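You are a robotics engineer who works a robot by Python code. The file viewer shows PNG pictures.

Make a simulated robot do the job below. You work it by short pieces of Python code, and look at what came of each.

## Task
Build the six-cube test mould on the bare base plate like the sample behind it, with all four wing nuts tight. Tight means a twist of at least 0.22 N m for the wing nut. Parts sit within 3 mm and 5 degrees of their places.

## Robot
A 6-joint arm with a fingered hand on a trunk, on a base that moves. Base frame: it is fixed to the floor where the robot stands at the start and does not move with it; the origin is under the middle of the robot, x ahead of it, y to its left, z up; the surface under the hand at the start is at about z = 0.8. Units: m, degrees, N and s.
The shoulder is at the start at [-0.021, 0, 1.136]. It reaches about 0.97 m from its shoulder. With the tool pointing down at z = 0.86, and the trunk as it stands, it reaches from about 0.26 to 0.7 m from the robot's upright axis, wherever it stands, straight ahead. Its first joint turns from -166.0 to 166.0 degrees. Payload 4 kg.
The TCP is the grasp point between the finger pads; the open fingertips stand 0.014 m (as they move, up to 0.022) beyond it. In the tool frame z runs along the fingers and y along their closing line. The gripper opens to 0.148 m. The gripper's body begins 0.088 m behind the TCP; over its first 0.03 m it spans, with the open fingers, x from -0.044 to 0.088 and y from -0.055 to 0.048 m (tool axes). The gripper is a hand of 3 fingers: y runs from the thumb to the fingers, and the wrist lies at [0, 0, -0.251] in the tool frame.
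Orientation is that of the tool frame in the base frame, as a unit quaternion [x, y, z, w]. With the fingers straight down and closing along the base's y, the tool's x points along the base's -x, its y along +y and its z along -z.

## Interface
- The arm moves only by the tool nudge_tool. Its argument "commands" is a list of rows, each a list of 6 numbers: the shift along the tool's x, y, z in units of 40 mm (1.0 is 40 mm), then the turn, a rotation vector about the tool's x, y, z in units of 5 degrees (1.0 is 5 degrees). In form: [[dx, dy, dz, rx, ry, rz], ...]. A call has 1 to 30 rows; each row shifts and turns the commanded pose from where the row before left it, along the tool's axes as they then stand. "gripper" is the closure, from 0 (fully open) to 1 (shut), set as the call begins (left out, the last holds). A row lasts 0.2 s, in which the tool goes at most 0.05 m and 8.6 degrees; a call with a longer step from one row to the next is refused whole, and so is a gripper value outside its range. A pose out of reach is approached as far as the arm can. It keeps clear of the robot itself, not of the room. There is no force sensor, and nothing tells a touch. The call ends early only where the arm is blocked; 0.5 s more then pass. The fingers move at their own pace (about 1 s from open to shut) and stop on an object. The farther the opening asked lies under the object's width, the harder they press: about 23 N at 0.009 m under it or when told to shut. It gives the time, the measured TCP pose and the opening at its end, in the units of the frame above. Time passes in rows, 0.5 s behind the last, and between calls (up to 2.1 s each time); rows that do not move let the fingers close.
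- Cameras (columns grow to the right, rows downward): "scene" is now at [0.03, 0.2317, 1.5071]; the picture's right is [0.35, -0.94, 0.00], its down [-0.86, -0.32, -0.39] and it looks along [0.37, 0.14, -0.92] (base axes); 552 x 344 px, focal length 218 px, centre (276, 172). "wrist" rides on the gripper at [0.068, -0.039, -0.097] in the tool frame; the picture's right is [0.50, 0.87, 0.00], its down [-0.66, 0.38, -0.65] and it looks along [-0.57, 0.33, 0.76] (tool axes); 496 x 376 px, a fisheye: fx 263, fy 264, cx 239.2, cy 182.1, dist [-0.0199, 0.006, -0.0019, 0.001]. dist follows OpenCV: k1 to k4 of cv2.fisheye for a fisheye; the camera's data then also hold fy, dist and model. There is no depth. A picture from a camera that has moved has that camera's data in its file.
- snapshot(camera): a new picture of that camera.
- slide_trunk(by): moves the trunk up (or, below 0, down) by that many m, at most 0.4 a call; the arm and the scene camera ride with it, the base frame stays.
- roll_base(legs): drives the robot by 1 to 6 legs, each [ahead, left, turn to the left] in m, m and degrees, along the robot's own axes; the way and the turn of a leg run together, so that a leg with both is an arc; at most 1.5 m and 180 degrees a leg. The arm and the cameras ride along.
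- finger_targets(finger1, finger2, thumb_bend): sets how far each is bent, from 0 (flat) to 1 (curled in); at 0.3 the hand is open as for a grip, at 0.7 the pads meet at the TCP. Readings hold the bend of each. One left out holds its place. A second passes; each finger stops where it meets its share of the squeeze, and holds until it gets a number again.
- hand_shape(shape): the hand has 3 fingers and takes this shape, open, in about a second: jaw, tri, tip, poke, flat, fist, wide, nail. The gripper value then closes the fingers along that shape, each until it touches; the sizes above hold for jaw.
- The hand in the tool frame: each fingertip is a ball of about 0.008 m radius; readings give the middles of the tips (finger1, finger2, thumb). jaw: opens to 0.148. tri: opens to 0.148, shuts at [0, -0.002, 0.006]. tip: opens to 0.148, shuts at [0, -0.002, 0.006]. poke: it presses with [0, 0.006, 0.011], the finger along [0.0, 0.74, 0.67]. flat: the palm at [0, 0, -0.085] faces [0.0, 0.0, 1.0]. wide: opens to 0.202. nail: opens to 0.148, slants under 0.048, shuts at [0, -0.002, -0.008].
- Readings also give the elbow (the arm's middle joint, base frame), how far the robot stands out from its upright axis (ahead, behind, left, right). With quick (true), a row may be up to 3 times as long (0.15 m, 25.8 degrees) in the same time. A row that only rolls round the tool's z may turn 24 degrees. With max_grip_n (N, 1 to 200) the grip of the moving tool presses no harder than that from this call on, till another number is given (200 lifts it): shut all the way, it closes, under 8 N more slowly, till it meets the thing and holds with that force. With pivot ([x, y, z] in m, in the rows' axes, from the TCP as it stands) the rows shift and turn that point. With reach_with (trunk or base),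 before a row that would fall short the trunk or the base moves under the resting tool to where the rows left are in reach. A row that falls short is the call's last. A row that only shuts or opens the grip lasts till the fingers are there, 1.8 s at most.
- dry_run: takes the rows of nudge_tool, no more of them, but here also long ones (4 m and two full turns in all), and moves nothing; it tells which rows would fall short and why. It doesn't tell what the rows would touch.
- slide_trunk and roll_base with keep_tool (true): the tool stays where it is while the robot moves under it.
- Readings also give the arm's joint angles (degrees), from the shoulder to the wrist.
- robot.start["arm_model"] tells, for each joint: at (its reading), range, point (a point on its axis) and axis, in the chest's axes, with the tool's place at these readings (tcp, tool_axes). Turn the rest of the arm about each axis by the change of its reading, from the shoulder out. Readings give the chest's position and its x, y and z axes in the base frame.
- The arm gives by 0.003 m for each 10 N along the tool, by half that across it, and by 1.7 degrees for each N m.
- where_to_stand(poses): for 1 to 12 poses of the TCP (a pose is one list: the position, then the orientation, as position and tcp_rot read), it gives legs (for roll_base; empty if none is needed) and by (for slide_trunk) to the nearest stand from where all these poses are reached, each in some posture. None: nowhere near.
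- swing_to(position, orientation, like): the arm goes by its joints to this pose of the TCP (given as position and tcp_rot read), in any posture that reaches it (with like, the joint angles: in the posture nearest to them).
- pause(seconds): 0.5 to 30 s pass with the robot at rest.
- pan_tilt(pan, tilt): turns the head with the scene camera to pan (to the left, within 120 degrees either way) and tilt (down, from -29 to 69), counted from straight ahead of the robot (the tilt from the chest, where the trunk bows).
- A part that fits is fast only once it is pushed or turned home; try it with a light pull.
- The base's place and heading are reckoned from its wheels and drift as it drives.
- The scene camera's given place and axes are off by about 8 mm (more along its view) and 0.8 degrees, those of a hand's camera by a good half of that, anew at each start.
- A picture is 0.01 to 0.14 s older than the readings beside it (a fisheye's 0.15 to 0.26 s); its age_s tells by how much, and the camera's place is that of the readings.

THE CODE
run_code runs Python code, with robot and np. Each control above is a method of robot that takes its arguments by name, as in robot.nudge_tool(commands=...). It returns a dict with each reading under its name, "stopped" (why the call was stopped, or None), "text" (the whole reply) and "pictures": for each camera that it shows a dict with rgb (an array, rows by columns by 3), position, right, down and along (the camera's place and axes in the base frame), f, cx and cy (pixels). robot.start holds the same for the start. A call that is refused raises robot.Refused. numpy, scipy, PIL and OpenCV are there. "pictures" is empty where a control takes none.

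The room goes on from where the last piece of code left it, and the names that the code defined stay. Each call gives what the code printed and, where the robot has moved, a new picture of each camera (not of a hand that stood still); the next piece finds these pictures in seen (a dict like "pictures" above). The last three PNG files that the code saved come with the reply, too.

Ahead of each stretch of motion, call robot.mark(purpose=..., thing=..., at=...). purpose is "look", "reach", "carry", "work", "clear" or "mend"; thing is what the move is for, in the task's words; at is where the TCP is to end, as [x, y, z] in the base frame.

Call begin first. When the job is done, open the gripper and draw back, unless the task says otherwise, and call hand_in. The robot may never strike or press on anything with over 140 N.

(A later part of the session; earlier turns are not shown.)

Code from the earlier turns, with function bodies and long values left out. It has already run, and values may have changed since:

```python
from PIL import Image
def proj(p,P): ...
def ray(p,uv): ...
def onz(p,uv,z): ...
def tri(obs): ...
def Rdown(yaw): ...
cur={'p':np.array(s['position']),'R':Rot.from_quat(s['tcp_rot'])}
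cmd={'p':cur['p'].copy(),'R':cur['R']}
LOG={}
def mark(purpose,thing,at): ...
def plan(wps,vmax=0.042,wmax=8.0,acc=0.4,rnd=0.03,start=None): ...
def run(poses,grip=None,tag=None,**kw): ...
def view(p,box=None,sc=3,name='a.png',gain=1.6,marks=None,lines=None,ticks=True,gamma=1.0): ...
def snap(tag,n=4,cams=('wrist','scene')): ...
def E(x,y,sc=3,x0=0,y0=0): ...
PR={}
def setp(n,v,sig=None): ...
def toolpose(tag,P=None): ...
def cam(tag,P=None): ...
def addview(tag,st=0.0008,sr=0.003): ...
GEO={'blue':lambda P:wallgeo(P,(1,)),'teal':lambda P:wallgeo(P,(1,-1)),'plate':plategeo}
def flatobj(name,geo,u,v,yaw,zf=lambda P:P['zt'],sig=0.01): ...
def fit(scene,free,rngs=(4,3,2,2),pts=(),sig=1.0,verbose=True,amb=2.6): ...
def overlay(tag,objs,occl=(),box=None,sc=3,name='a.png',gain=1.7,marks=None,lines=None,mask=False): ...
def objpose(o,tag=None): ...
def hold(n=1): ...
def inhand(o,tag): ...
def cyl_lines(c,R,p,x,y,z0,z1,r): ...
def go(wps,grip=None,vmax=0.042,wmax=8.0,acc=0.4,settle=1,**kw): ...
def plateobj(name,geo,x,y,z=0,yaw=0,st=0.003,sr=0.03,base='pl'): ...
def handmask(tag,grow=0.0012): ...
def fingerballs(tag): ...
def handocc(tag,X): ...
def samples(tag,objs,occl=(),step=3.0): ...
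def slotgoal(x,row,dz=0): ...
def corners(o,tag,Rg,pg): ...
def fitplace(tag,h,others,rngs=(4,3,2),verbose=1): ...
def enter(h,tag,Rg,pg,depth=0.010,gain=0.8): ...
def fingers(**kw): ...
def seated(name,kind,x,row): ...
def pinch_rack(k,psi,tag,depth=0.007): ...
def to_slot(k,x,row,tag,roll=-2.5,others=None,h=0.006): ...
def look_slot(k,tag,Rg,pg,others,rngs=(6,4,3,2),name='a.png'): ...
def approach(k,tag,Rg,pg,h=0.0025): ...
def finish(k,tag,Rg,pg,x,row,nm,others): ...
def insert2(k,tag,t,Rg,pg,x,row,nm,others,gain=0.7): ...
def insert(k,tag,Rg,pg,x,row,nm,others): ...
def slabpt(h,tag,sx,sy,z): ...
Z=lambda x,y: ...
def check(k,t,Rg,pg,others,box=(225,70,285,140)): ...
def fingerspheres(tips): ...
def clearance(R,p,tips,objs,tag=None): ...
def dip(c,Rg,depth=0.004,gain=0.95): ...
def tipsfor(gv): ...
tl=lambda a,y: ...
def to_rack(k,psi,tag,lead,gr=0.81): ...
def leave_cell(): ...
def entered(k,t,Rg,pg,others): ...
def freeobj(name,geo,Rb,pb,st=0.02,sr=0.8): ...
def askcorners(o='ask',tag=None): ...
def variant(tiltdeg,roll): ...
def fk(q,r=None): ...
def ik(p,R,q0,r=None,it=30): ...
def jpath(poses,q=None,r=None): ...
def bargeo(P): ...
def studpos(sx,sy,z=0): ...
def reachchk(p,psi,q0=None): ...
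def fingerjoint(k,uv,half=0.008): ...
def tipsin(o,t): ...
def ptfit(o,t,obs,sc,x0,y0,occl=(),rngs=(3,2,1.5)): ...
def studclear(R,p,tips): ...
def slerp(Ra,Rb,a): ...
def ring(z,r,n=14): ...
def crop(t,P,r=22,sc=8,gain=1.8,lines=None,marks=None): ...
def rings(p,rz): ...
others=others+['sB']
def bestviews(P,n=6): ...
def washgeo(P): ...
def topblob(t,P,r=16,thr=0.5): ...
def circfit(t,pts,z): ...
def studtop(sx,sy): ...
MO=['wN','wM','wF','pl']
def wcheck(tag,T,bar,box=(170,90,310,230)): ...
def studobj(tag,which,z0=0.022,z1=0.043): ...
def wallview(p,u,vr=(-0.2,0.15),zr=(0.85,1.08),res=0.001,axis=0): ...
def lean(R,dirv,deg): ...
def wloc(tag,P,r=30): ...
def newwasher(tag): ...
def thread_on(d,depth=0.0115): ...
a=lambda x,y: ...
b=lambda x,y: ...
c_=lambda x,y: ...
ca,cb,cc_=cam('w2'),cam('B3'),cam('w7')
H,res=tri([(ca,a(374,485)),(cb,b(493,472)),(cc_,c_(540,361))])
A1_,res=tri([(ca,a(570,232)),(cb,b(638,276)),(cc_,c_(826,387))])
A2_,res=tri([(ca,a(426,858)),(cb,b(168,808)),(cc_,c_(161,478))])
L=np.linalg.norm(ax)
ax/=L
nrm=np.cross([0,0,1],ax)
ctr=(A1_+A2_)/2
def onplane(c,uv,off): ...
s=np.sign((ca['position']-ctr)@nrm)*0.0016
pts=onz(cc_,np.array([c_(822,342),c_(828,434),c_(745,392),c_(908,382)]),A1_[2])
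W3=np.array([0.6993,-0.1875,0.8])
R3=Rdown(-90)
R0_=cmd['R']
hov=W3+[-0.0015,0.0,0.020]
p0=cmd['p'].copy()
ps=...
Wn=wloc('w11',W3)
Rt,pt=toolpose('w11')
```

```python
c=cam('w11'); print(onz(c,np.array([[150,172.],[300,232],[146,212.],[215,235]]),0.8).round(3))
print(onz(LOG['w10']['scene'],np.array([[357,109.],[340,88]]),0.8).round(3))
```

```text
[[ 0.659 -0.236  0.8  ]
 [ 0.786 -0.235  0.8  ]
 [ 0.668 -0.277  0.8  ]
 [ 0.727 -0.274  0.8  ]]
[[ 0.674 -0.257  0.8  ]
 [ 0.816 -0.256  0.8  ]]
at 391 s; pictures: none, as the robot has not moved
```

```python
def pickwasher(tag,dxy,T,zc=0.7962):
    R=cmd['R']; pd=cmd['p']+[dxy[0],dxy[1],0]; pd[2]=zc
    go([(pd,R)],vmax=0.009,settle=1)
    run(hold(7),grip=1.0,max_grip_n=6); print(cur['r']['fingertips'])
    mark('carry','washer',T+[0,0,-0.026])
    pu=pd+[0,0,0.027]
    run(plan([(pu,R)],vmax=0.008,acc=0.5)+[(pu,R)]*2); print(cur['r']['fingertips'])
    snap(tag); addview(tag); newwasher(tag)
T=studtop(1,1)
pickwasher('w12',(0.0004,0.0003),T)
```

```text
t=392.2 stop=None p=[ 0.6994 -0.1885  0.7999] yaw=-89.78 err_mm=[ 1.2 -1.3  3.7] err_deg=[0.   0.   0.22] open=0.0329 bend=[0.66, 0.66, 0.54] j=[53.4, 60.0, 0.0, 70.5, 7.8, 45.7, -39.5]
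t=394.0 stop=None p=[ 0.6993 -0.1888  0.7989] yaw=-89.78 err_mm=[ 1.1 -1.6  2.7] err_deg=[0.   0.   0.22] open=0.0176 bend=[0.72, 0.72, 0.59] j=[53.4, 60.0, 0.0, 70.5, 7.8, 45.6, -39.5]
[[0.0128, 0.0084, -0.0095], [-0.0135, 0.0069, -0.009], [0.0002, -0.0164, -0.0086]]
t=395.5 stop=None p=[ 0.6996 -0.1874  0.8272] yaw=-89.78 err_mm=[ 1.4 -0.2  4. ] err_deg=[0.   0.   0.22] open=0.0175 bend=[0.72, 0.72, 0.59] j=[53.6, 56.9, 0.0, 71.9, 7.6, 47.3, -39.3]
[[0.0128, 0.0084, -0.0095], [-0.0135, 0.0069, -0.009], [0.0002, -0.0164, -0.0086]]
w12/hw n=29 mad=0.16; 
hw_tx=-0.18(0.62), hw_rx=0.02(2.02), hw_ty=0.30(0.42), hw_ry=0.29(1.75), hw_tz=-0.96(0.71), hw_rz=0.13(4.31)
hw world p [ 700.6 -187.   826.8] yaw,pitch,roll [-89.96   0.25  -0.01] in hand [-0.2  0.3 -1. ]
tips in object frame [array([-13. ,   8.1,   8.5]), array([13.3,  6.6,  8.1]), array([ -0.4, -16.7,   7.6])]
at 396 s; pictures: scene, wrist, a.png
```

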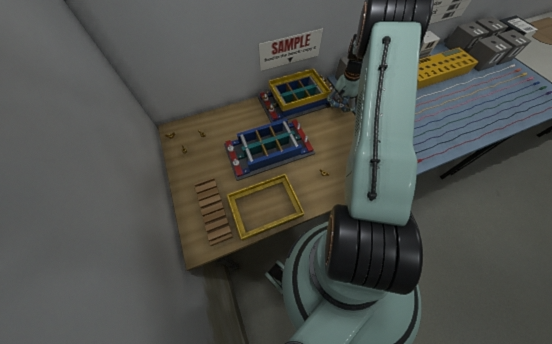

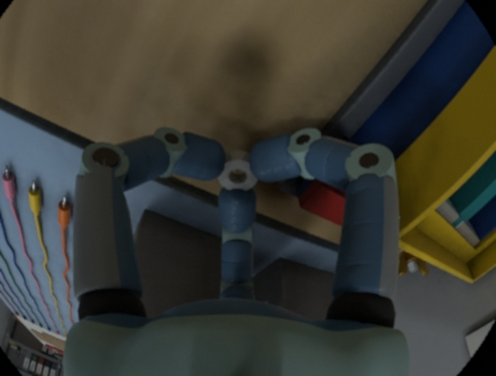

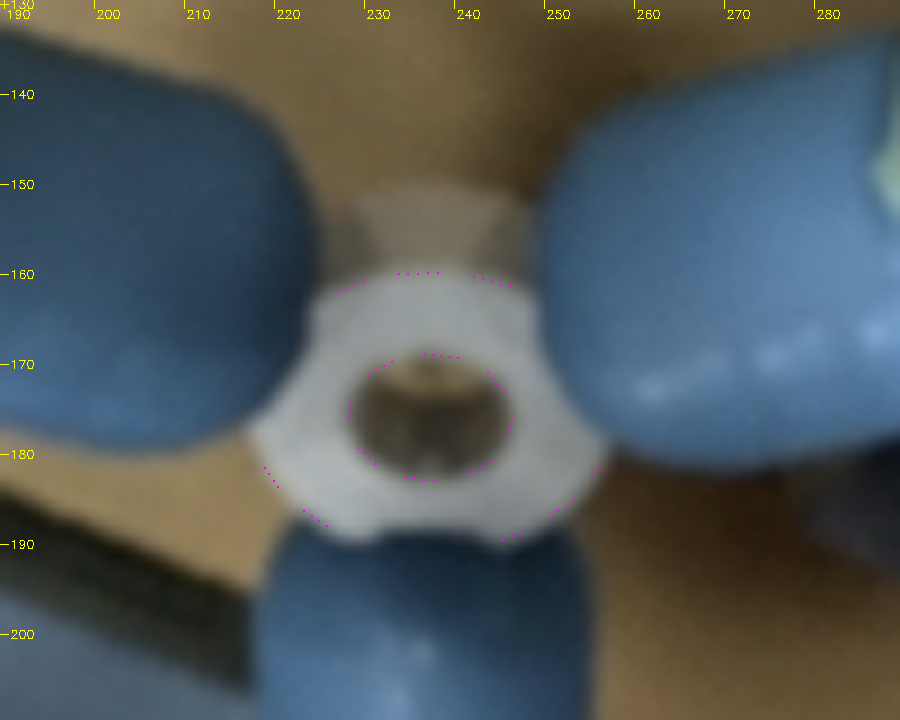

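```python
Rr,pr=inhand('hw','w12'); Rp=Rdown(-121); R0_=cmd['R']
tg=T+[0,0,0.004]-Rp.apply(pr)-np.array([0.0012,-0.0003,0.0022])
ps=plan([(cmd['p']+[-0.01,0.015,0.03],slerp(R0_,Rp,0.1)),(np.array([0.675,-0.08,0.876]),slerp(R0_,Rp,0.6)),(tg+[0.001,-0.012,0.012],Rp),(tg,Rp)],vmax=0.028,acc=0.35)
run(ps+[ps[-1]]*2); print(cur['r']['fingertips'])
for k in 'xyz': setp('hw_t'+k,PR['hw_t'+k],0.0005); setp('hw_r'+k,PR['hw_r'+k],0.02)
plateobj('sA','bar',PR['sx'],0,PR['hf'],90,st=0.001,sr=0.01)
def wcheck(tag,T,bar,box=(170,90,310,230),freebar=False):
    snap(tag); addview(tag)
    fit({tag:(MO+[bar],others)},[tag+'_']+([bar+'_'] if freebar else []),verbose=True if freebar else 1)
    fit({tag:(['hw'],[])},['hw_'],rngs=(3,2),verbose=1)
    Ro,po=objpose('hw',tag); print('washer - stud top (mm)',((po-T)*1000).round(2),'in hand',(inhand('hw',tag)[1]*1000).round(2))
    c=cam(tag)
    overlay(tag,['hw'],box=box,sc=7,gain=2,lines=cyl_lines(c,np.eye(3),T,0,0,-0.026,0,0.004))
    return po-T
d=wcheck('w13',T,'sA',freebar=True)
```

```text
t=398.2 stop=None p=[0.66   0.0275 0.858 ] yaw=-120.60 err_mm=[-1.1 -0.3  1.5] err_deg=[-0.05  0.11  0.4 ] open=0.0176 bend=[0.72, 0.72, 0.59] j=[35.6, 37.5, 0.0, 105.4, 7.6, 31.9, 8.2]
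[[0.0141, 0.007, -0.0097], [-0.0135, 0.0069, -0.009], [0.0002, -0.0164, -0.0086]]
w13/wN n=135 mad=0.13; w13/wM n=141 mad=0.76; w13/wF n=127 mad=0.26; w13/pl n=14 mad=0.13; w13/sA n=160 mad=0.17; 
sA_tx=0.41(0.36), sA_rx=-0.10(0.41), sA_ty=0.00(0.37), sA_ry=0.19(0.53), sA_tz=0.48(0.60), sA_rz=-0.02(0.25), w13_tx=-1.39(0.10), w13_ty=-0.96(0.12), w13_tz=-0.60(0.19), w13_rx=0.03(0.13), w13_ry=0.06(0.09), w13_rz=-0.02(0.08)
w13/hw n=29 mad=0.16; 
washer - stud top (mm) [-0.82  0.12  3.25] in hand [-0.2   0.34 -0.97]
at 398 s; pictures: scene, wrist, a.png
```

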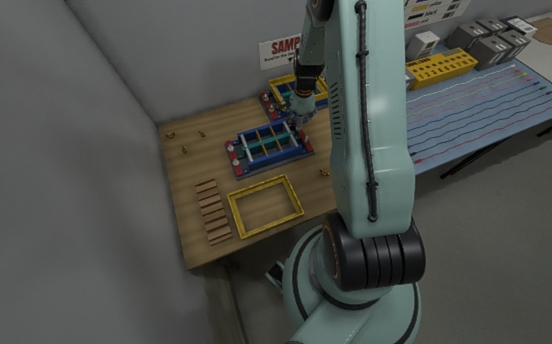

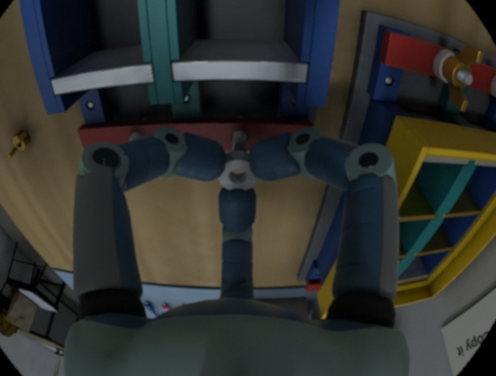

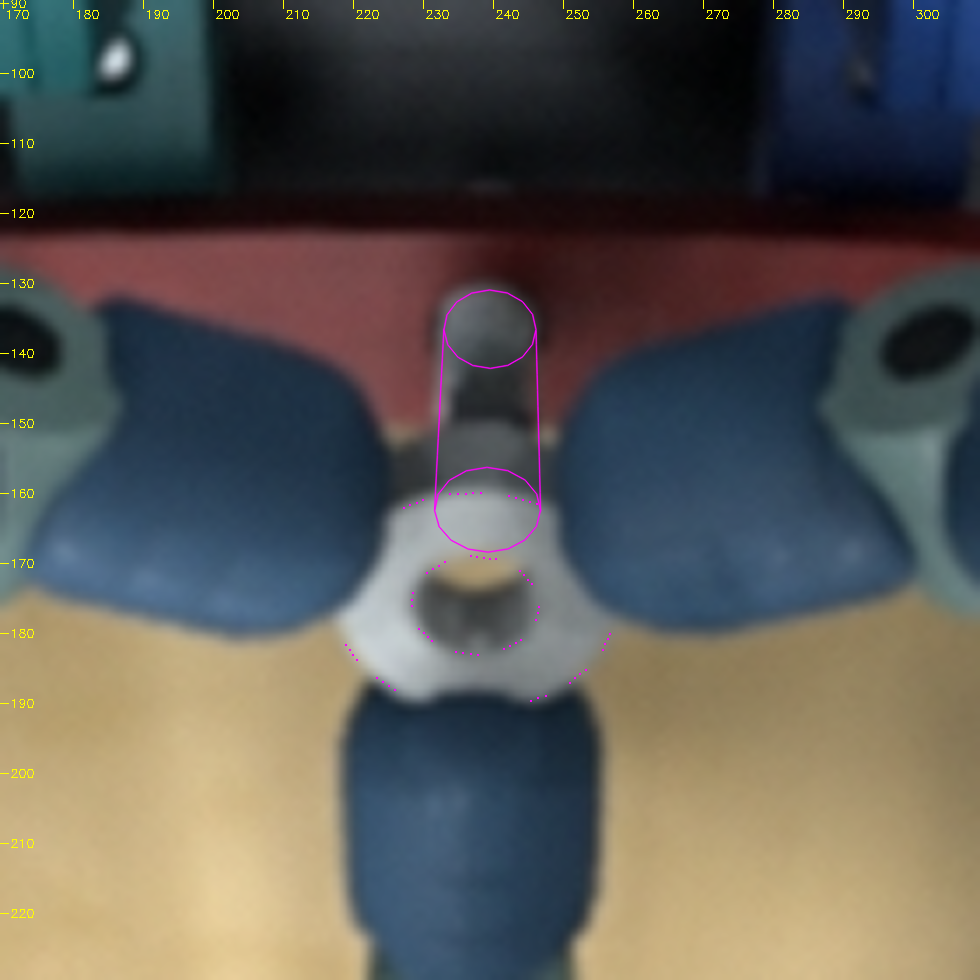

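```python
thread_on(d*[0.8,1,1])
d=wcheck('w14',T,'sA')
```

```text
t=399.9 stop=None p=[0.6628 0.0262 0.8476] yaw=-120.60 err_mm=[ 1.1 -1.5  2.3] err_deg=[0.06 0.15 0.4 ] open=0.0173 bend=[0.72, 0.72, 0.59] j=[35.6, 38.9, 0.0, 104.9, 7.8, 30.9, 7.9]
[[0.0141, 0.007, -0.0097], [-0.0122, 0.0081, -0.0091], [0.0002, -0.0164, -0.0086]]
w14/wN n=134 mad=0.16; w14/wM n=146 mad=0.68; w14/wF n=135 mad=0.28; w14/pl n=5 mad=0.53; w14/sA n=148 mad=0.22; 
w14/hw n=28 mad=0.23; 
washer - stud top (mm) [ 0.    0.01 -7.4 ] in hand [-0.13  0.43 -0.99]
at 400 s; pictures: scene, wrist, a.png
```

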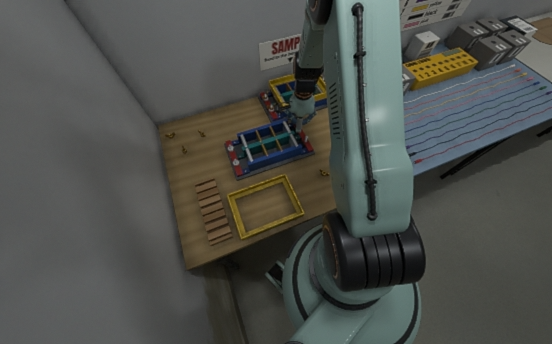

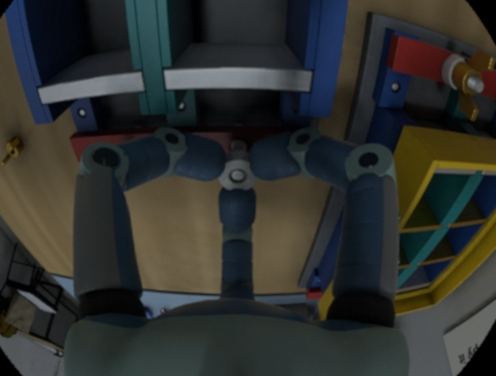

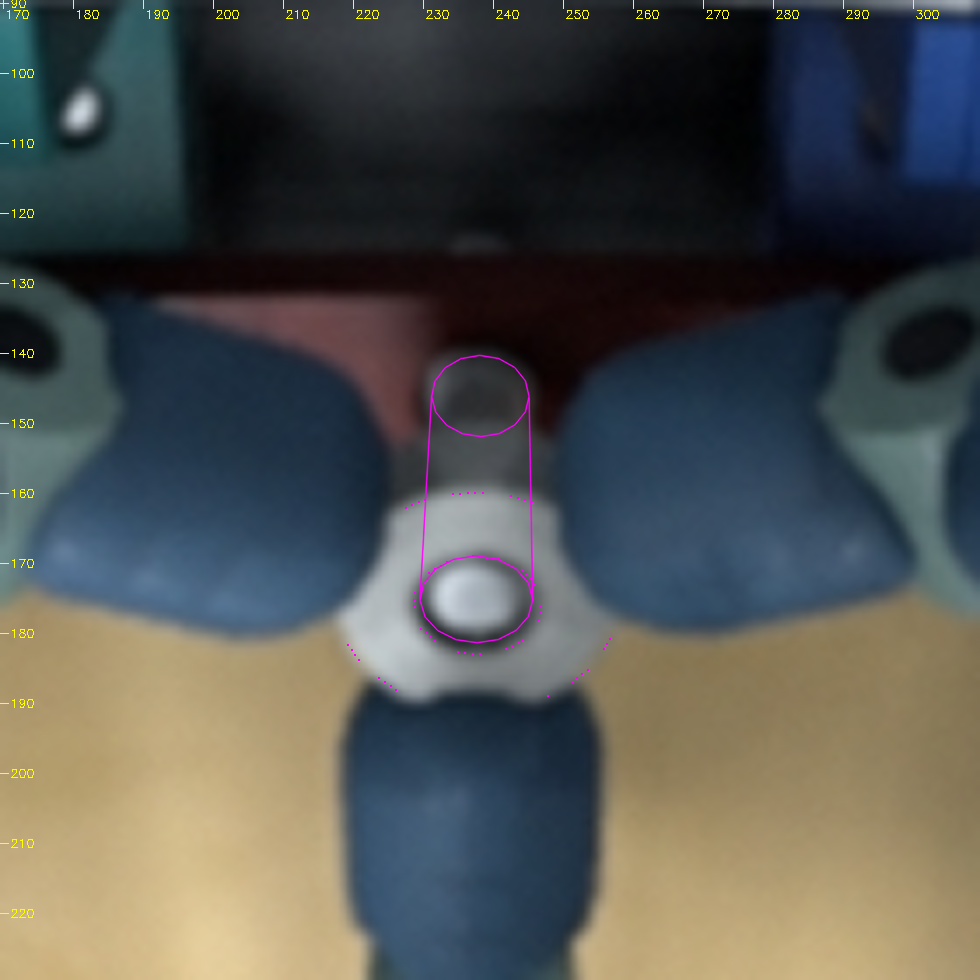

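```python
p1=cmd['p']+[0,0,-0.0175]
go([(p1,cmd['R'])],vmax=0.006,settle=0)
mark('clear','washer',p1+[0,0,0.04])
W4=np.array([0.446,-0.181,0.8]); hov=W4+[-0.001,0,0.020]; R0_=cmd['R']
ps=plan([(p1+[0,0,0.03],R0_),(p1+[-0.003,-0.006,0.046],R0_),(np.array([0.63,-0.02,0.88]),R0_),(np.array([0.50,-0.135,0.865]),R0_),(hov+[0.008,0.008,0.02],R0_),(hov,R0_)],vmax=0.036,acc=0.33)
print(np.array([p for p,_ in ps]).round(3)); print(jpath(ps)[::3].round(1))
run(hold(4)+ps[:2],grip=0.81)
mark('reach','washer',W4)
run(ps[2:]+[ps[-1]]*2,grip=0.77,max_grip_n=8); print(cur['r']['fingertips'])
snap('w15'); addview('w15')
Wn=wloc('w15',W4,r=34)
Rt,pt=toolpose('w15'); print(pt, 'washer in tool',(Rt.T@(Wn-pt)*1000).round(1))
view(cam('w15'),box=(130,60,350,240),sc=4,lines=rings(Wn,[(0.0098,0),(0.0098,0.008)]))
```

```text
t=401.4 stop=None p=[0.6629 0.027  0.8308] yaw=-120.60 err_mm=[ 1.3 -0.7  3. ] err_deg=[-0.05  0.11  0.4 ] open=0.0164 bend=[0.72, 0.71, 0.59] j=[35.4, 41.0, 0.0, 104.5, 8.2, 29.2, 7.6]
[[ 0.662  0.028  0.839]
 [ 0.661  0.027  0.86 ]
 [ 0.649  0.007  0.876]
 [ 0.63  -0.02   0.88 ]
 [ 0.606 -0.042  0.877]
 [ 0.581 -0.063  0.874]
 [ 0.556 -0.085  0.872]
 [ 0.532 -0.107  0.869]
 [ 0.507 -0.129  0.866]
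 [ 0.483 -0.148  0.856]
 [ 0.46  -0.167  0.844]
 [ 0.449 -0.177  0.829]
 [ 0.445 -0.181  0.82 ]]
[[ 35.4  39.9   0.  105.1   8.1  29.5   8.1   0. ]
 [ 42.2  34.1   0.  108.6   8.7  32.4   1.    0. ]
 [ 53.5  33.1   0.  115.6  12.   27.7 -13.6   0. ]
 [ 65.6  35.2   0.  118.4  15.5  24.3 -29.3   0. ]
 [ 71.6  41.    0.  117.6  19.3  20.3 -39.4   0. ]]
t=403.6 stop=None p=[0.6618 0.028  0.8639] yaw=-120.60 err_mm=[0.6 1.1 3.7] err_deg=[0.  0.  0.4] open=0.0275 bend=[0.68, 0.68, 0.56] j=[35.6, 36.9, 0.0, 105.4, 7.5, 32.3, 8.2]
t=406.4 stop=None p=[ 0.4457 -0.1815  0.8235] yaw=-120.60 err_mm=[ 0.7 -0.5  3.5] err_deg=[0.06 0.15 0.4 ] open=0.0336 bend=[0.65, 0.65, 0.54] j=[71.7, 40.6, 0.0, 117.1, 18.2, 21.2, -38.6]
[[0.0222, 0.0132, -0.0079], [-0.0222, 0.0126, -0.0082], [0.0004, -0.0249, -0.0086]]
[(array([ 443.6, -183.6]), np.float64(9.53))]
[ 0.4464 -0.1814  0.8243] washer in tool [-3.4 -1.3 24.3]
at 406 s; pictures: scene, wrist, a.png
```

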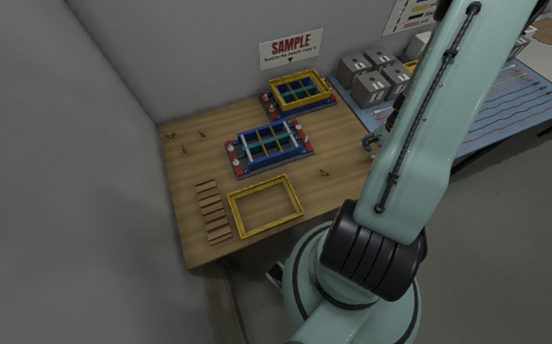

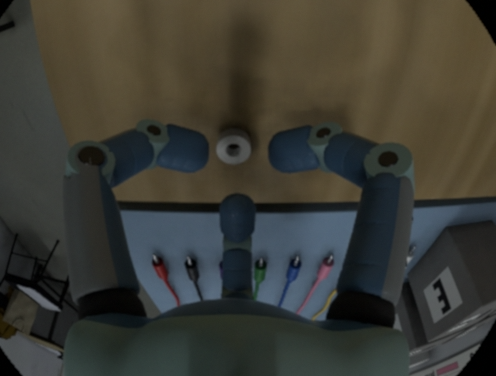

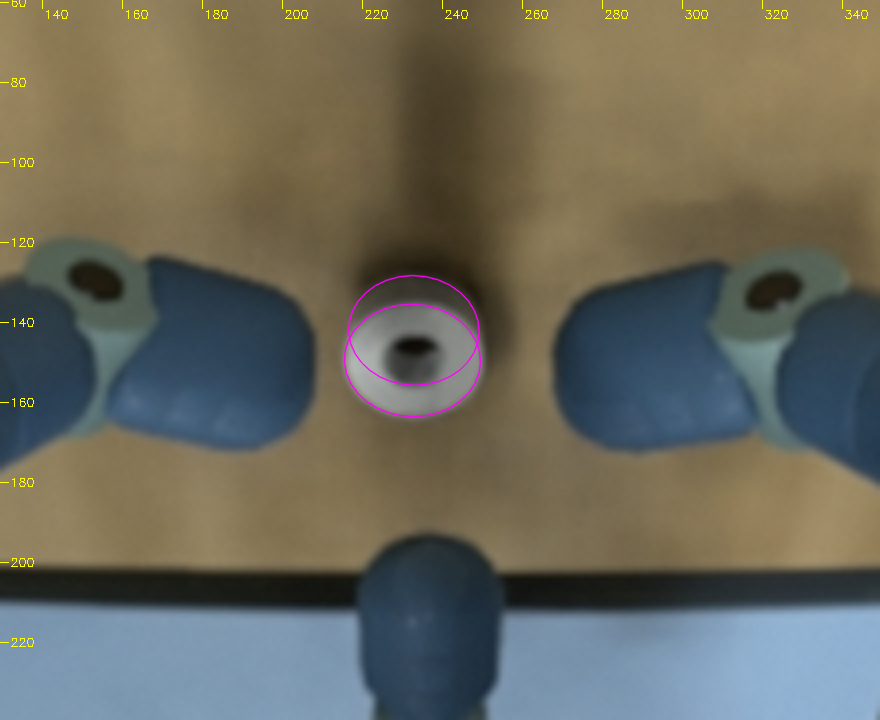

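```python
T=studtop(1,-1)
pickwasher('w16',(-0.0025,-0.002),T,zc=0.7958)
```

```text
t=407.7 stop=None p=[ 0.4432 -0.1855  0.8001] yaw=-120.76 err_mm=[ 0.7 -2.5  4.3] err_deg=[0.06 0.15 0.24] open=0.0338 bend=[0.66, 0.66, 0.54] j=[71.8, 44.2, 0.0, 116.0, 20.6, 18.8, -41.2]
t=409.3 stop=None p=[ 0.444  -0.1851  0.7994] yaw=-120.60 err_mm=[ 1.5 -2.1  3.6] err_deg=[0.06 0.15 0.4 ] open=0.0170 bend=[0.72, 0.72, 0.58] j=[71.8, 44.2, 0.0, 116.1, 20.6, 18.8, -41.3]
[[0.0134, 0.0083, -0.0088], [-0.0124, 0.0072, -0.008], [-0.0002, -0.0162, -0.0094]]
t=410.8 stop=None p=[ 0.4441 -0.1847  0.825 ] yaw=-120.60 err_mm=[ 1.6 -1.7  2.2] err_deg=[-0.05  0.11  0.4 ] open=0.0170 bend=[0.72, 0.72, 0.58] j=[72.2, 40.4, 0.0, 117.1, 18.1, 21.4, -38.9]
[[0.0134, 0.0083, -0.0088], [-0.0124, 0.0072, -0.008], [-0.0002, -0.0162, -0.0094]]
w16/hw n=27 mad=0.19; 
hw_tx=-0.16(0.63), hw_rx=-0.43(2.32), hw_ty=-0.44(0.44), hw_ry=0.33(1.80), hw_tz=-0.51(0.72), hw_rz=0.04(4.35)
hw world p [ 444.1 -184.4  825.6] yaw,pitch,roll [-120.7     0.26    0.39] in hand [-0.2 -0.4 -0.5]
tips in object frame [array([-13.6,   8.8,   8.1]), array([12.2,  7.7,  7.5]), array([ -0. , -15.7,   9. ])]
at 411 s; pictures: scene, wrist, a.png
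```

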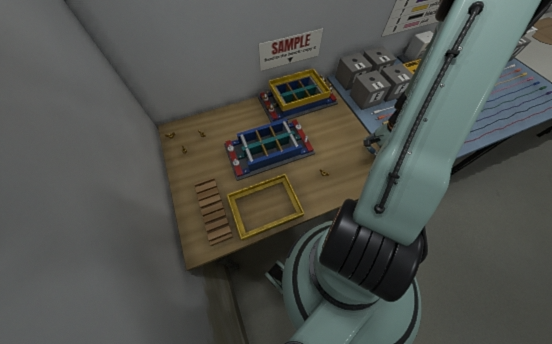

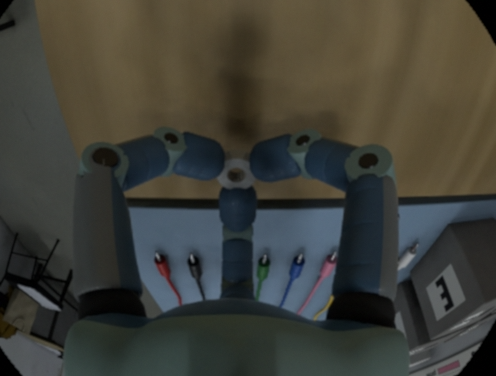

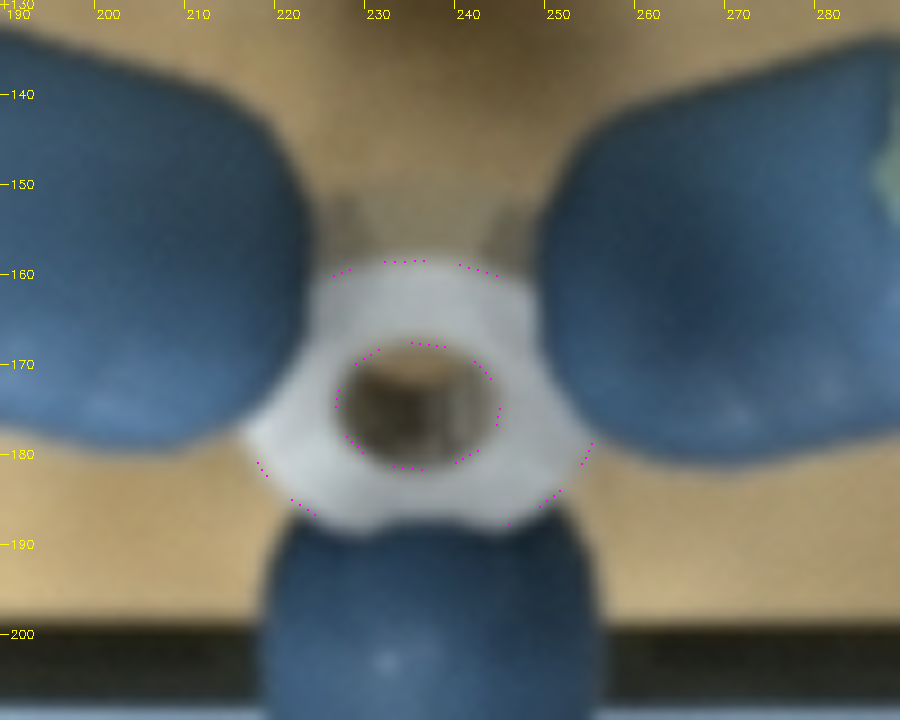

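```python
Rr,pr=inhand('hw','w16'); Rp=Rdown(-121)
tg=T+[0,0,0.004]-Rp.apply(pr)-np.array([0.0005,-0.0003,0.0022])
ps=plan([(cmd['p']+[0.012,0.016,0.026],Rp),(np.array([0.52,-0.08,0.872]),Rp),(tg+[-0.008,-0.011,0.011],Rp),(tg,Rp)],vmax=0.03,acc=0.35)
run(ps+[ps[-1]]*2); print(cur['r']['fingertips'])
for k in 'xyz': setp('hw_t'+k,PR['hw_t'+k],0.0005); setp('hw_r'+k,PR['hw_r'+k],0.02)
d=wcheck('w17',T,'sA')
```

```text
t=413.7 stop=None p=[0.5982 0.0276 0.8584] yaw=-120.60 err_mm=[ 2.4 -1.2  1.4] err_deg=[-0.05  0.11  0.4 ] open=0.0174 bend=[0.72, 0.72, 0.58] j=[37.9, 32.4, 0.0, 117.9, 10.0, 24.8, 3.2]
[[0.0128, 0.0076, -0.0086], [-0.0124, 0.0072, -0.008], [-0.0003, -0.0172, -0.0091]]
w17/wN n=121 mad=0.32; w17/wM n=132 mad=0.48; w17/wF n=159 mad=0.09; w17/pl n=18 mad=0.40; w17/sA n=161 mad=0.27; 
w17/hw n=27 mad=0.19; 
washer - stud top (mm) [ 0.84 -0.23  3.17] in hand [-0.22 -0.59 -0.48]
at 414 s; pictures: scene, wrist, a.png
```

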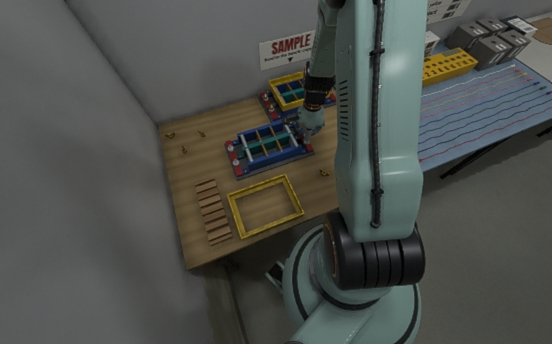

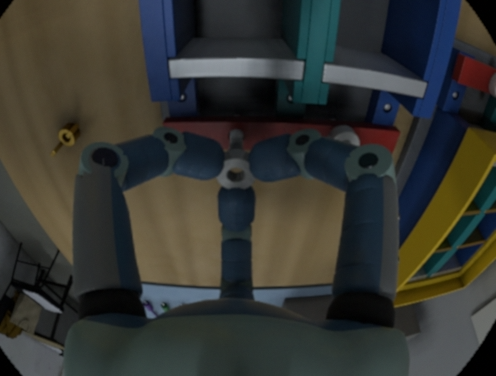

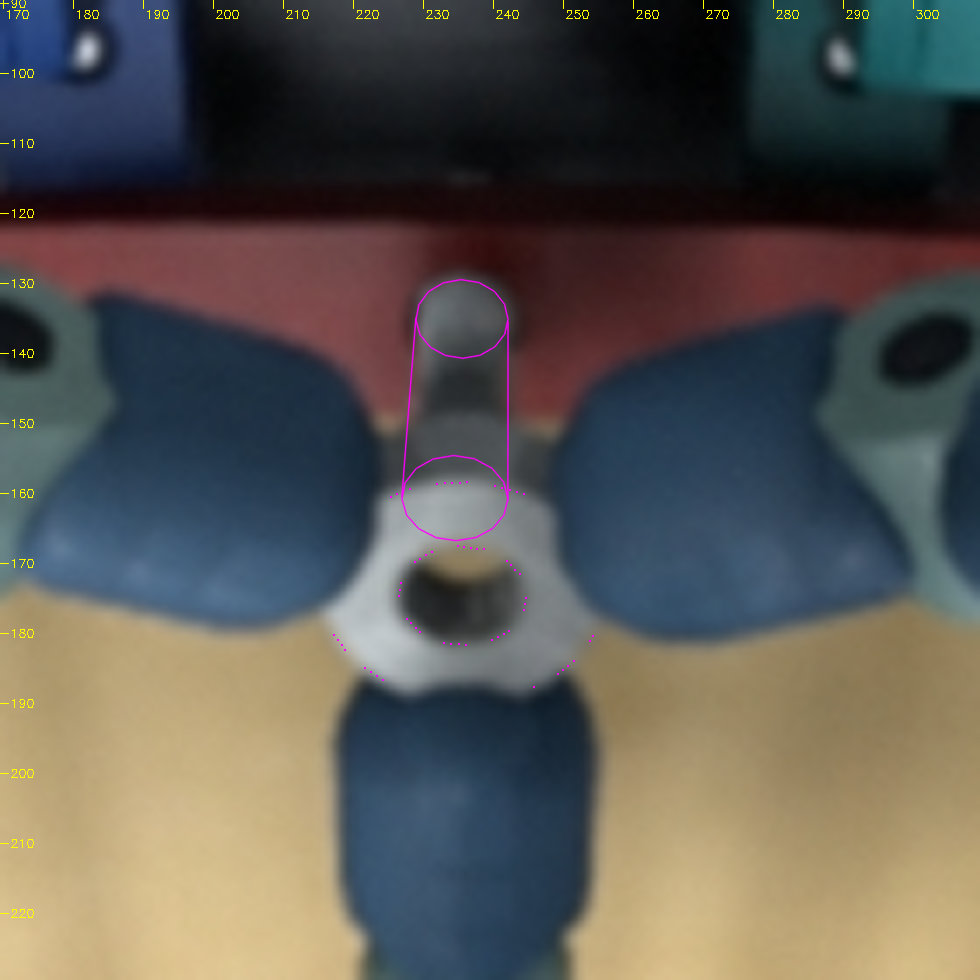

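```python
thread_on(np.array([0.0004,-0.0002,d[2]]))
d=wcheck('w18',T,'sA')
```

```text
t=415.2 stop=None p=[0.5963 0.0278 0.8477] yaw=-120.60 err_mm=[ 0.9 -1.2  1.9] err_deg=[-0.05  0.11  0.4 ] open=0.0174 bend=[0.72, 0.72, 0.58] j=[37.9, 33.7, 0.0, 118.0, 10.7, 23.3, 2.5]
[[0.0129, 0.0081, -0.0086], [-0.0124, 0.0072, -0.008], [-0.0003, -0.0172, -0.0091]]
w18/wN n=126 mad=0.26; w18/wM n=158 mad=0.45; w18/wF n=163 mad=0.07; w18/pl n=5 mad=0.71; w18/sA n=165 mad=0.27; 
w18/hw n=27 mad=0.21; 
washer - stud top (mm) [-0.1  -0.39 -7.51] in hand [-0.2  -0.51 -0.5 ]
at 415 s; pictures: scene, wrist, a.png
```

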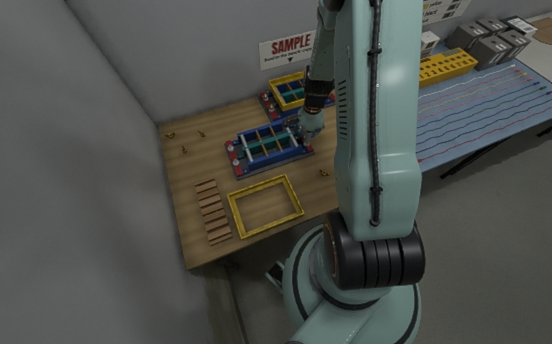

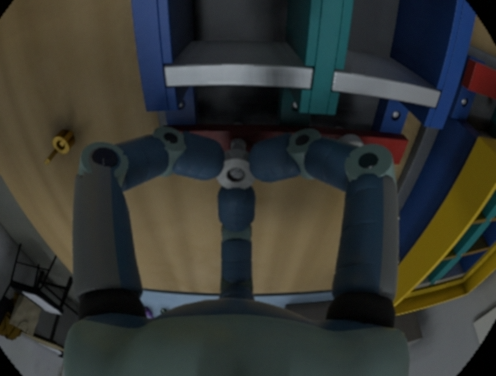

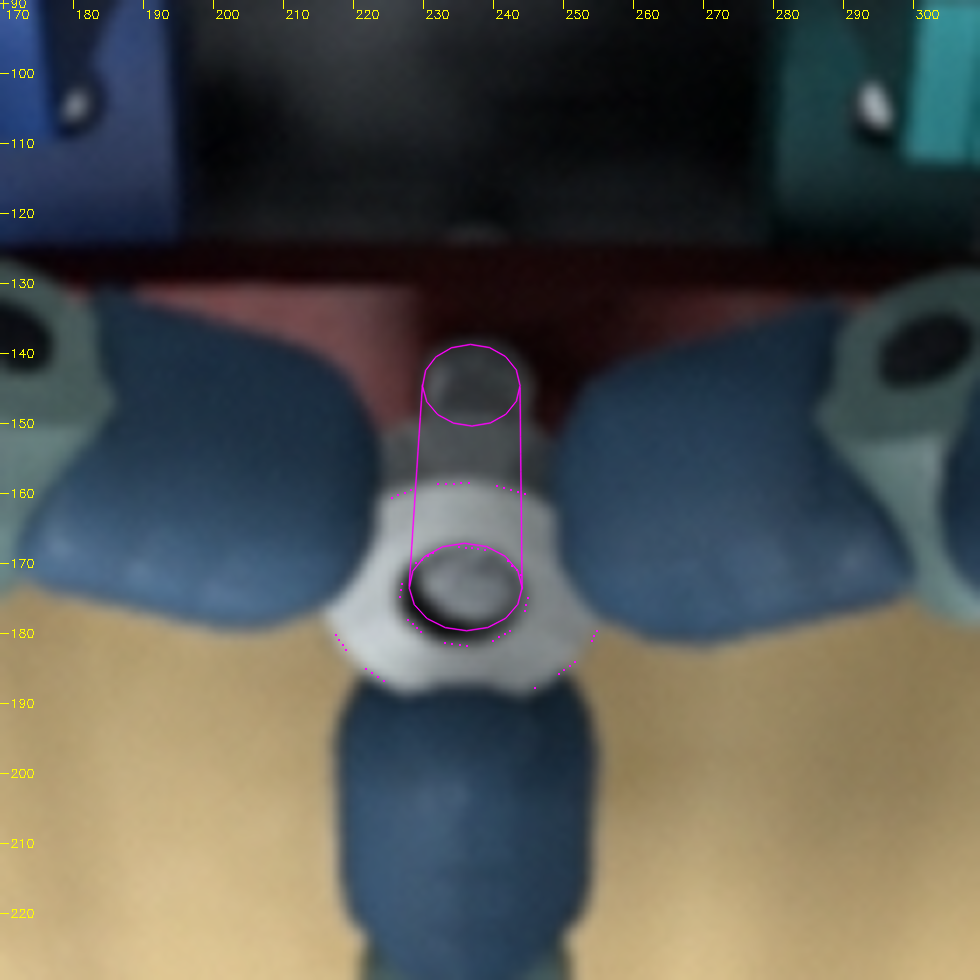

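```python
for k,v in dict(nr=0.0084,nh=0.010,nb=0.0043,nt=0.0019,nx=0.019,nxi=0.012,nH=0.020,nz1=0.0087,nz0=0.0028).items(): setp(k,v,0.0006)
def nutgeo(P):
    e=ring(P['nh'],P['nr'],14)+ring(P['nh'],P['nb'],8); b=[]
    for s in(-1,1):
        poly=[(P['nr']+0.0004,P['nz0']),(P['nx'],P['nz1']),(P['nx'],P['nH']),(P['nxi'],P['nH']),(P['nr']-0.0008,P['nh']+0.001)]
        for y in(-P['nt'],P['nt']):
            for i in range(4): e.append(((s*poly[i][0],y,poly[i][1]),(s*poly[i+1][0],y,poly[i+1][1])))
        for i in(1,2,3): e.append(((s*poly[i][0],-P['nt'],poly[i][1]),(s*poly[i][0],P['nt'],poly[i][1])))
        for x0,x1,z0,z1 in((P['nxi'],P['nx'],P['nz1'],P['nH']),(0.0095,0.0135,0.006,0.0145),(0.0075,0.010,0.0035,0.0105)):
            b.append((min(s*x0,s*x1),max(s*x0,s*x1),-P['nt'],P['nt'],z0,z1))
    r=P['nr']; b+=[(-r*.68,r*.68,-r*.68,r*.68,0,P['nh']),(-r*.88,r*.88,-r*.36,r*.36,0,P['nh']),(-r*.36,r*.36,-r*.88,r*.88,0,P['nh'])]
    return np.array(e,float),np.array(b,float)
GEO['nut']=nutgeo
flatobj('N3','nut',0.7963,0.3827,29.5,sig=0.003)
ts=['B3','B4','B6','w6','w7','w2']
fit({t:(['N3'],[]) for t in ts},['N3_','nr','nb','nt','nx','nxi','nH','nz1','nh'],rngs=(3,2,2),amb=1.5)
def ocrop(t,o,r=40,sc=5,gain=2,occl=()):
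    uv=proj(cam(t),objpose(o,t)[1]+[0,0,0.01]); x0=int(np.clip(uv[0]-r,0,496-2*r)); y0=int(np.clip(uv[1]-r,0,376-2*r))
    overlay(t,[o],occl=occl,box=(x0,y0,x0+2*r,y0+2*r),sc=sc,name='tmp_.png',gain=gain); return np.array(Image.open('tmp_.png'))[...,:3]
im1=np.hstack([ocrop(t,'N3') for t in ['B3','w7','w2']])
P1=np.array([0.455,0.03,0.81])
im2=np.hstack([crop(t,P1,r=40,sc=5,gain=2) for t in ['w17','q1','g1h']])
P2=np.array([0.75,0.465,0.81])
im3=np.hstack([crop(t,P2,r=40,sc=5,gain=2) for t in ['w1','w2','w10']])
import os; os.remove('tmp_.png')
Image.fromarray(np.vstack([im1,im2,im3])).save('a.png')
```

```text
B3/N3 n=95 mad=0.38; B4/N3 n=83 mad=0.87; B6/N3 n=92 mad=0.39; w6/N3 n=95 mad=1.29; w7/N3 n=100 mad=0.63; w2/N3 n=66 mad=0.61; 
nr=7.83(0.06), nh=9.48(0.18), nb=4.60(0.08), nt=1.72(0.07), nx=18.81(0.13), nxi=12.34(0.15), nH=19.82(0.20), nz1=8.54(0.45), N3_u=796.37(0.07), N3_v=382.81(0.06), N3_a=29.64(0.28)
at 415 s; pictures: a.png
```

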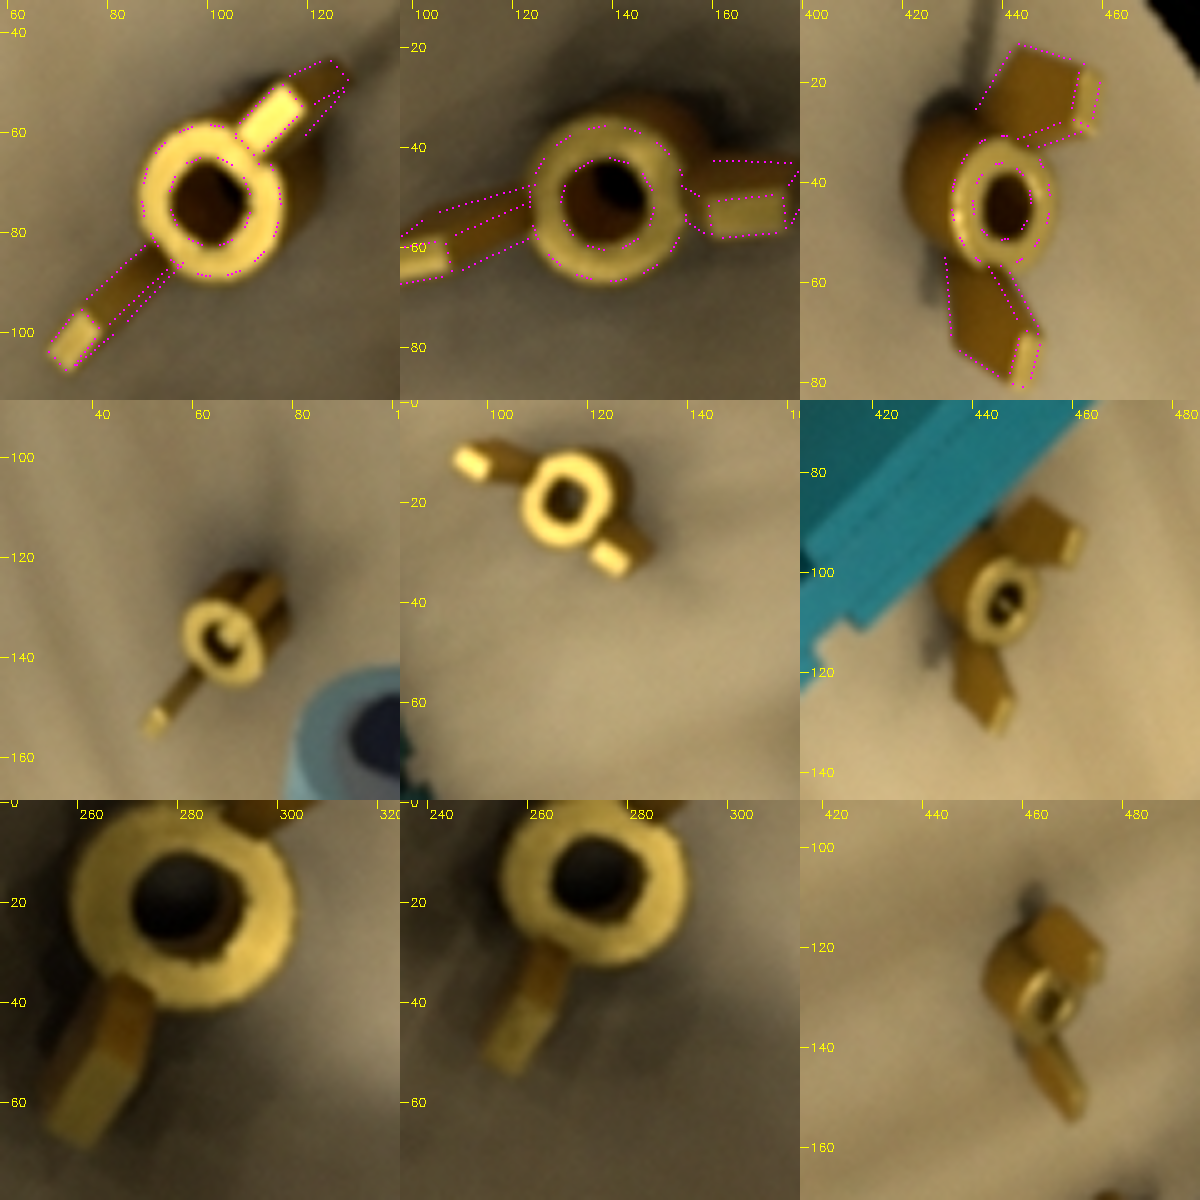

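```python
for k,v in dict(nr=0.008,nh=0.0098,nb=0.0045,nt=0.0018,nx=0.019,nxi=0.0123,nH=0.020,nz1=0.0086).items(): setp(k,v,0.0003)
def nutinit(name,t,hub,wing,sig=0.003):
    c=cam(t); h=onz(c,np.array(hub,float),0.8098); w=onz(c,np.array(wing,float),0.82); a=np.degrees(np.arctan2(*(w-h)[1::-1])); print(name,h.round(4),a,np.linalg.norm((w-h)[:2]))
    flatobj(name,'nut',h[0],h[1],a,sig=sig)
nutinit('N1','w17',(66,137),(52.5,152.5))
fit({t:(['N1'],[]) for t in ['w17','w18','q1']},['N1_'],rngs=(4,3,2),amb=1.5)
nutinit('N2','w2',(273.5,14),(259,47))
fit({t:(['N2'],[]) for t in ['w2','w10','w9']},['N2_'],rngs=(4,3,2),amb=1.5)
P4=np.array([0.84,0.50,0.81])
im3=np.hstack([crop(t,P4,r=20,sc=10,gain=2.4) for t in ['w9','w10','l1']])
Image.fromarray(np.vstack([np.hstack([ocrop(t,'N1') for t in ['w17','w18','q1']]),np.hstack([ocrop(t,'N2') for t in ['w2','w10','w9']]),im3])).save('a.png'); os.remove('tmp_.png')
```

```text
N1 [0.4561 0.0226 0.8098] -149.47483383714075 0.014691683548154852
w17/N1 n=59 mad=0.20; w18/N1 n=58 mad=0.31; q1/N1 n=51 mad=0.80; 
N1_u=456.04(0.20), N1_v=22.19(0.15), N1_a=-147.91(0.50)
N2 [0.7483 0.465  0.8098] -176.1107196716898 0.01588313682494884
w2/N2 n=59 mad=0.28; w10/N2 n=52 mad=0.87; w9/N2 n=50 mad=0.90; 
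N2_u=747.78(0.13), N2_v=464.47(0.10), N2_a=-179.51(0.59)
at 415 s; pictures: a.png
```

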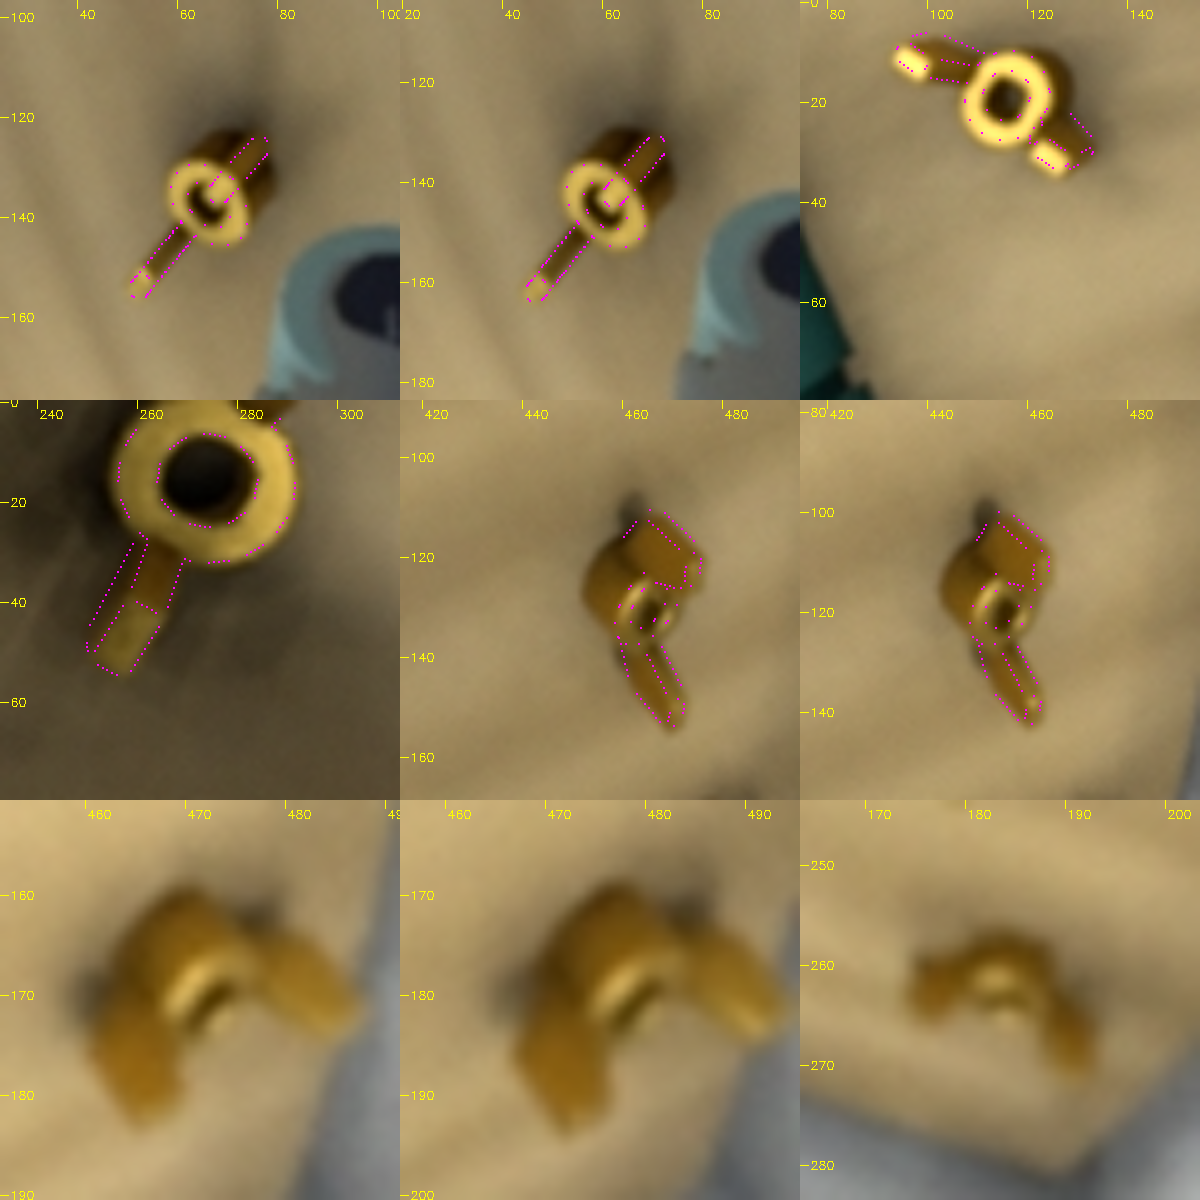

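```python
for z in(0.89,0.815):
    for psi in(32,-28,-148): print(z,psi,reachchk([0.456,0.022,z],psi) if psi<0 else None)
def ikto(p,R,q0):
    q=np.array(q0,float); p0,R0=fk(q)[:2] if False else (None,None)
    return ik(np.array(p),R,q)
q=np.array(cur['r']['joint angles'])
w=[(np.array([0.59,0.02,0.89]),Rdown(-121)),(np.array([0.52,0.02,0.89]),Rdown(-45)),(np.array([0.456,0.022,0.87]),Rdown(32)),(np.array([0.456,0.022,0.815]),Rdown(32))]
ps=plan(w); print(jpath(ps)[::2].round(1))
w=[(np.array([0.59,0.02,0.89]),Rdown(-121)),(np.array([0.456,0.022,0.87]),Rdown(-148)),(np.array([0.456,0.022,0.815]),Rdown(-148))]
ps=plan(w); print(jpath(ps)[::2].round(1))
for sx,sy in((1,-1),(1,1),(-1,-1),(-1,1)):
    T_=studtop(sx,sy); print(sx,sy,T_,reachchk(T_+[0,0,0.012],-100))
```

```text
0.89 32 None
0.89 -28 (array([  47.6,   18.7,    0. ,  142.1,   19.6,   15.4, -109.1]), np.float64(0.0))
0.89 -148 (array([ 47.7,  18.7,   0. , 142.1,  19.7,  15.4,  10.9]), np.float64(0.0))
0.815 32 None
0.815 -28 (array([  46.4,   33. ,    0. ,  140.6,   72.3,    5.3, -161.1]), np.float64(0.0))
0.815 -148 (array([ 46.4,  33. ,   0. , 140.7,  72.5,   5.3, -41.3]), np.float64(0.0))
[[  38.3   31.7    0.   118.8   10.5   24.4    2.7    0. ]
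 [  39.8   27.3    0.   120.6    9.8   27.1   -6.2    0. ]
 [  40.5   26.2    0.   123.2   10.4   25.7  -23.     0. ]
 [  41.2   25.1    0.   125.7   11.1   24.4  -39.8    0. ]
 [  42.    24.1    0.   128.2   11.9   23.   -56.8    0. ]
 [  42.8   23.1    0.   130.6   12.8   21.7  -73.9    0. ]
 [  43.6   22.6    0.   132.9   14.    20.1  -91.4    0. ]
 [  44.4   22.4    0.   135.    15.6   18.3 -109.1    0. ]
 [  45.1   22.3    0.   137.1   17.6   16.4 -127.4    0. ]
 [  46.    22.3    0.   139.2   20.2   14.6 -146.2    0. ]
 [  46.9   22.4    0.   141.2   23.6   12.7 -166.     0. ]
 [  46.7   29.9    0.   141.2   50.7    6.5 -199.6    0. ]]
[[ 38.3  31.9   0.  118.8  10.5  24.3   2.7   0. ]
 [ 41.1  25.9   0.  125.7  11.4  23.6   6.2   0. ]
 [ 45.3  23.    0.  137.8  19.3  15.1   8.2   0. ]
 [ 46.7  30.1   0.  141.2  51.8   6.4 -20.8   0. ]]
1 -1 [0.5958 0.0285 0.8557] (array([ 37.9,  31. ,   0. , 118.6,  10. ,  25.3, -17.4]), np.float64(0.0))
1 1 [0.6624 0.0273 0.8557] (array([ 35.6,  36.5,   0. , 105.3,   7.5,  32.8, -12.4]), np.float64(0.0))
-1 -1 [0.601  0.3011 0.8557] (array([  1.4,  29.8,   0. , 117.8,   0.4,  25.4,  27.6]), np.float64(0.0))
-1 1 [0.6676 0.2998 0.8557] (array([  3.9,  35.5,   0. , 104.6,   0.9,  33. ,  24.8]), np.float64(0.0))
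at 415 s; pictures: none, as the robot has not moved
```

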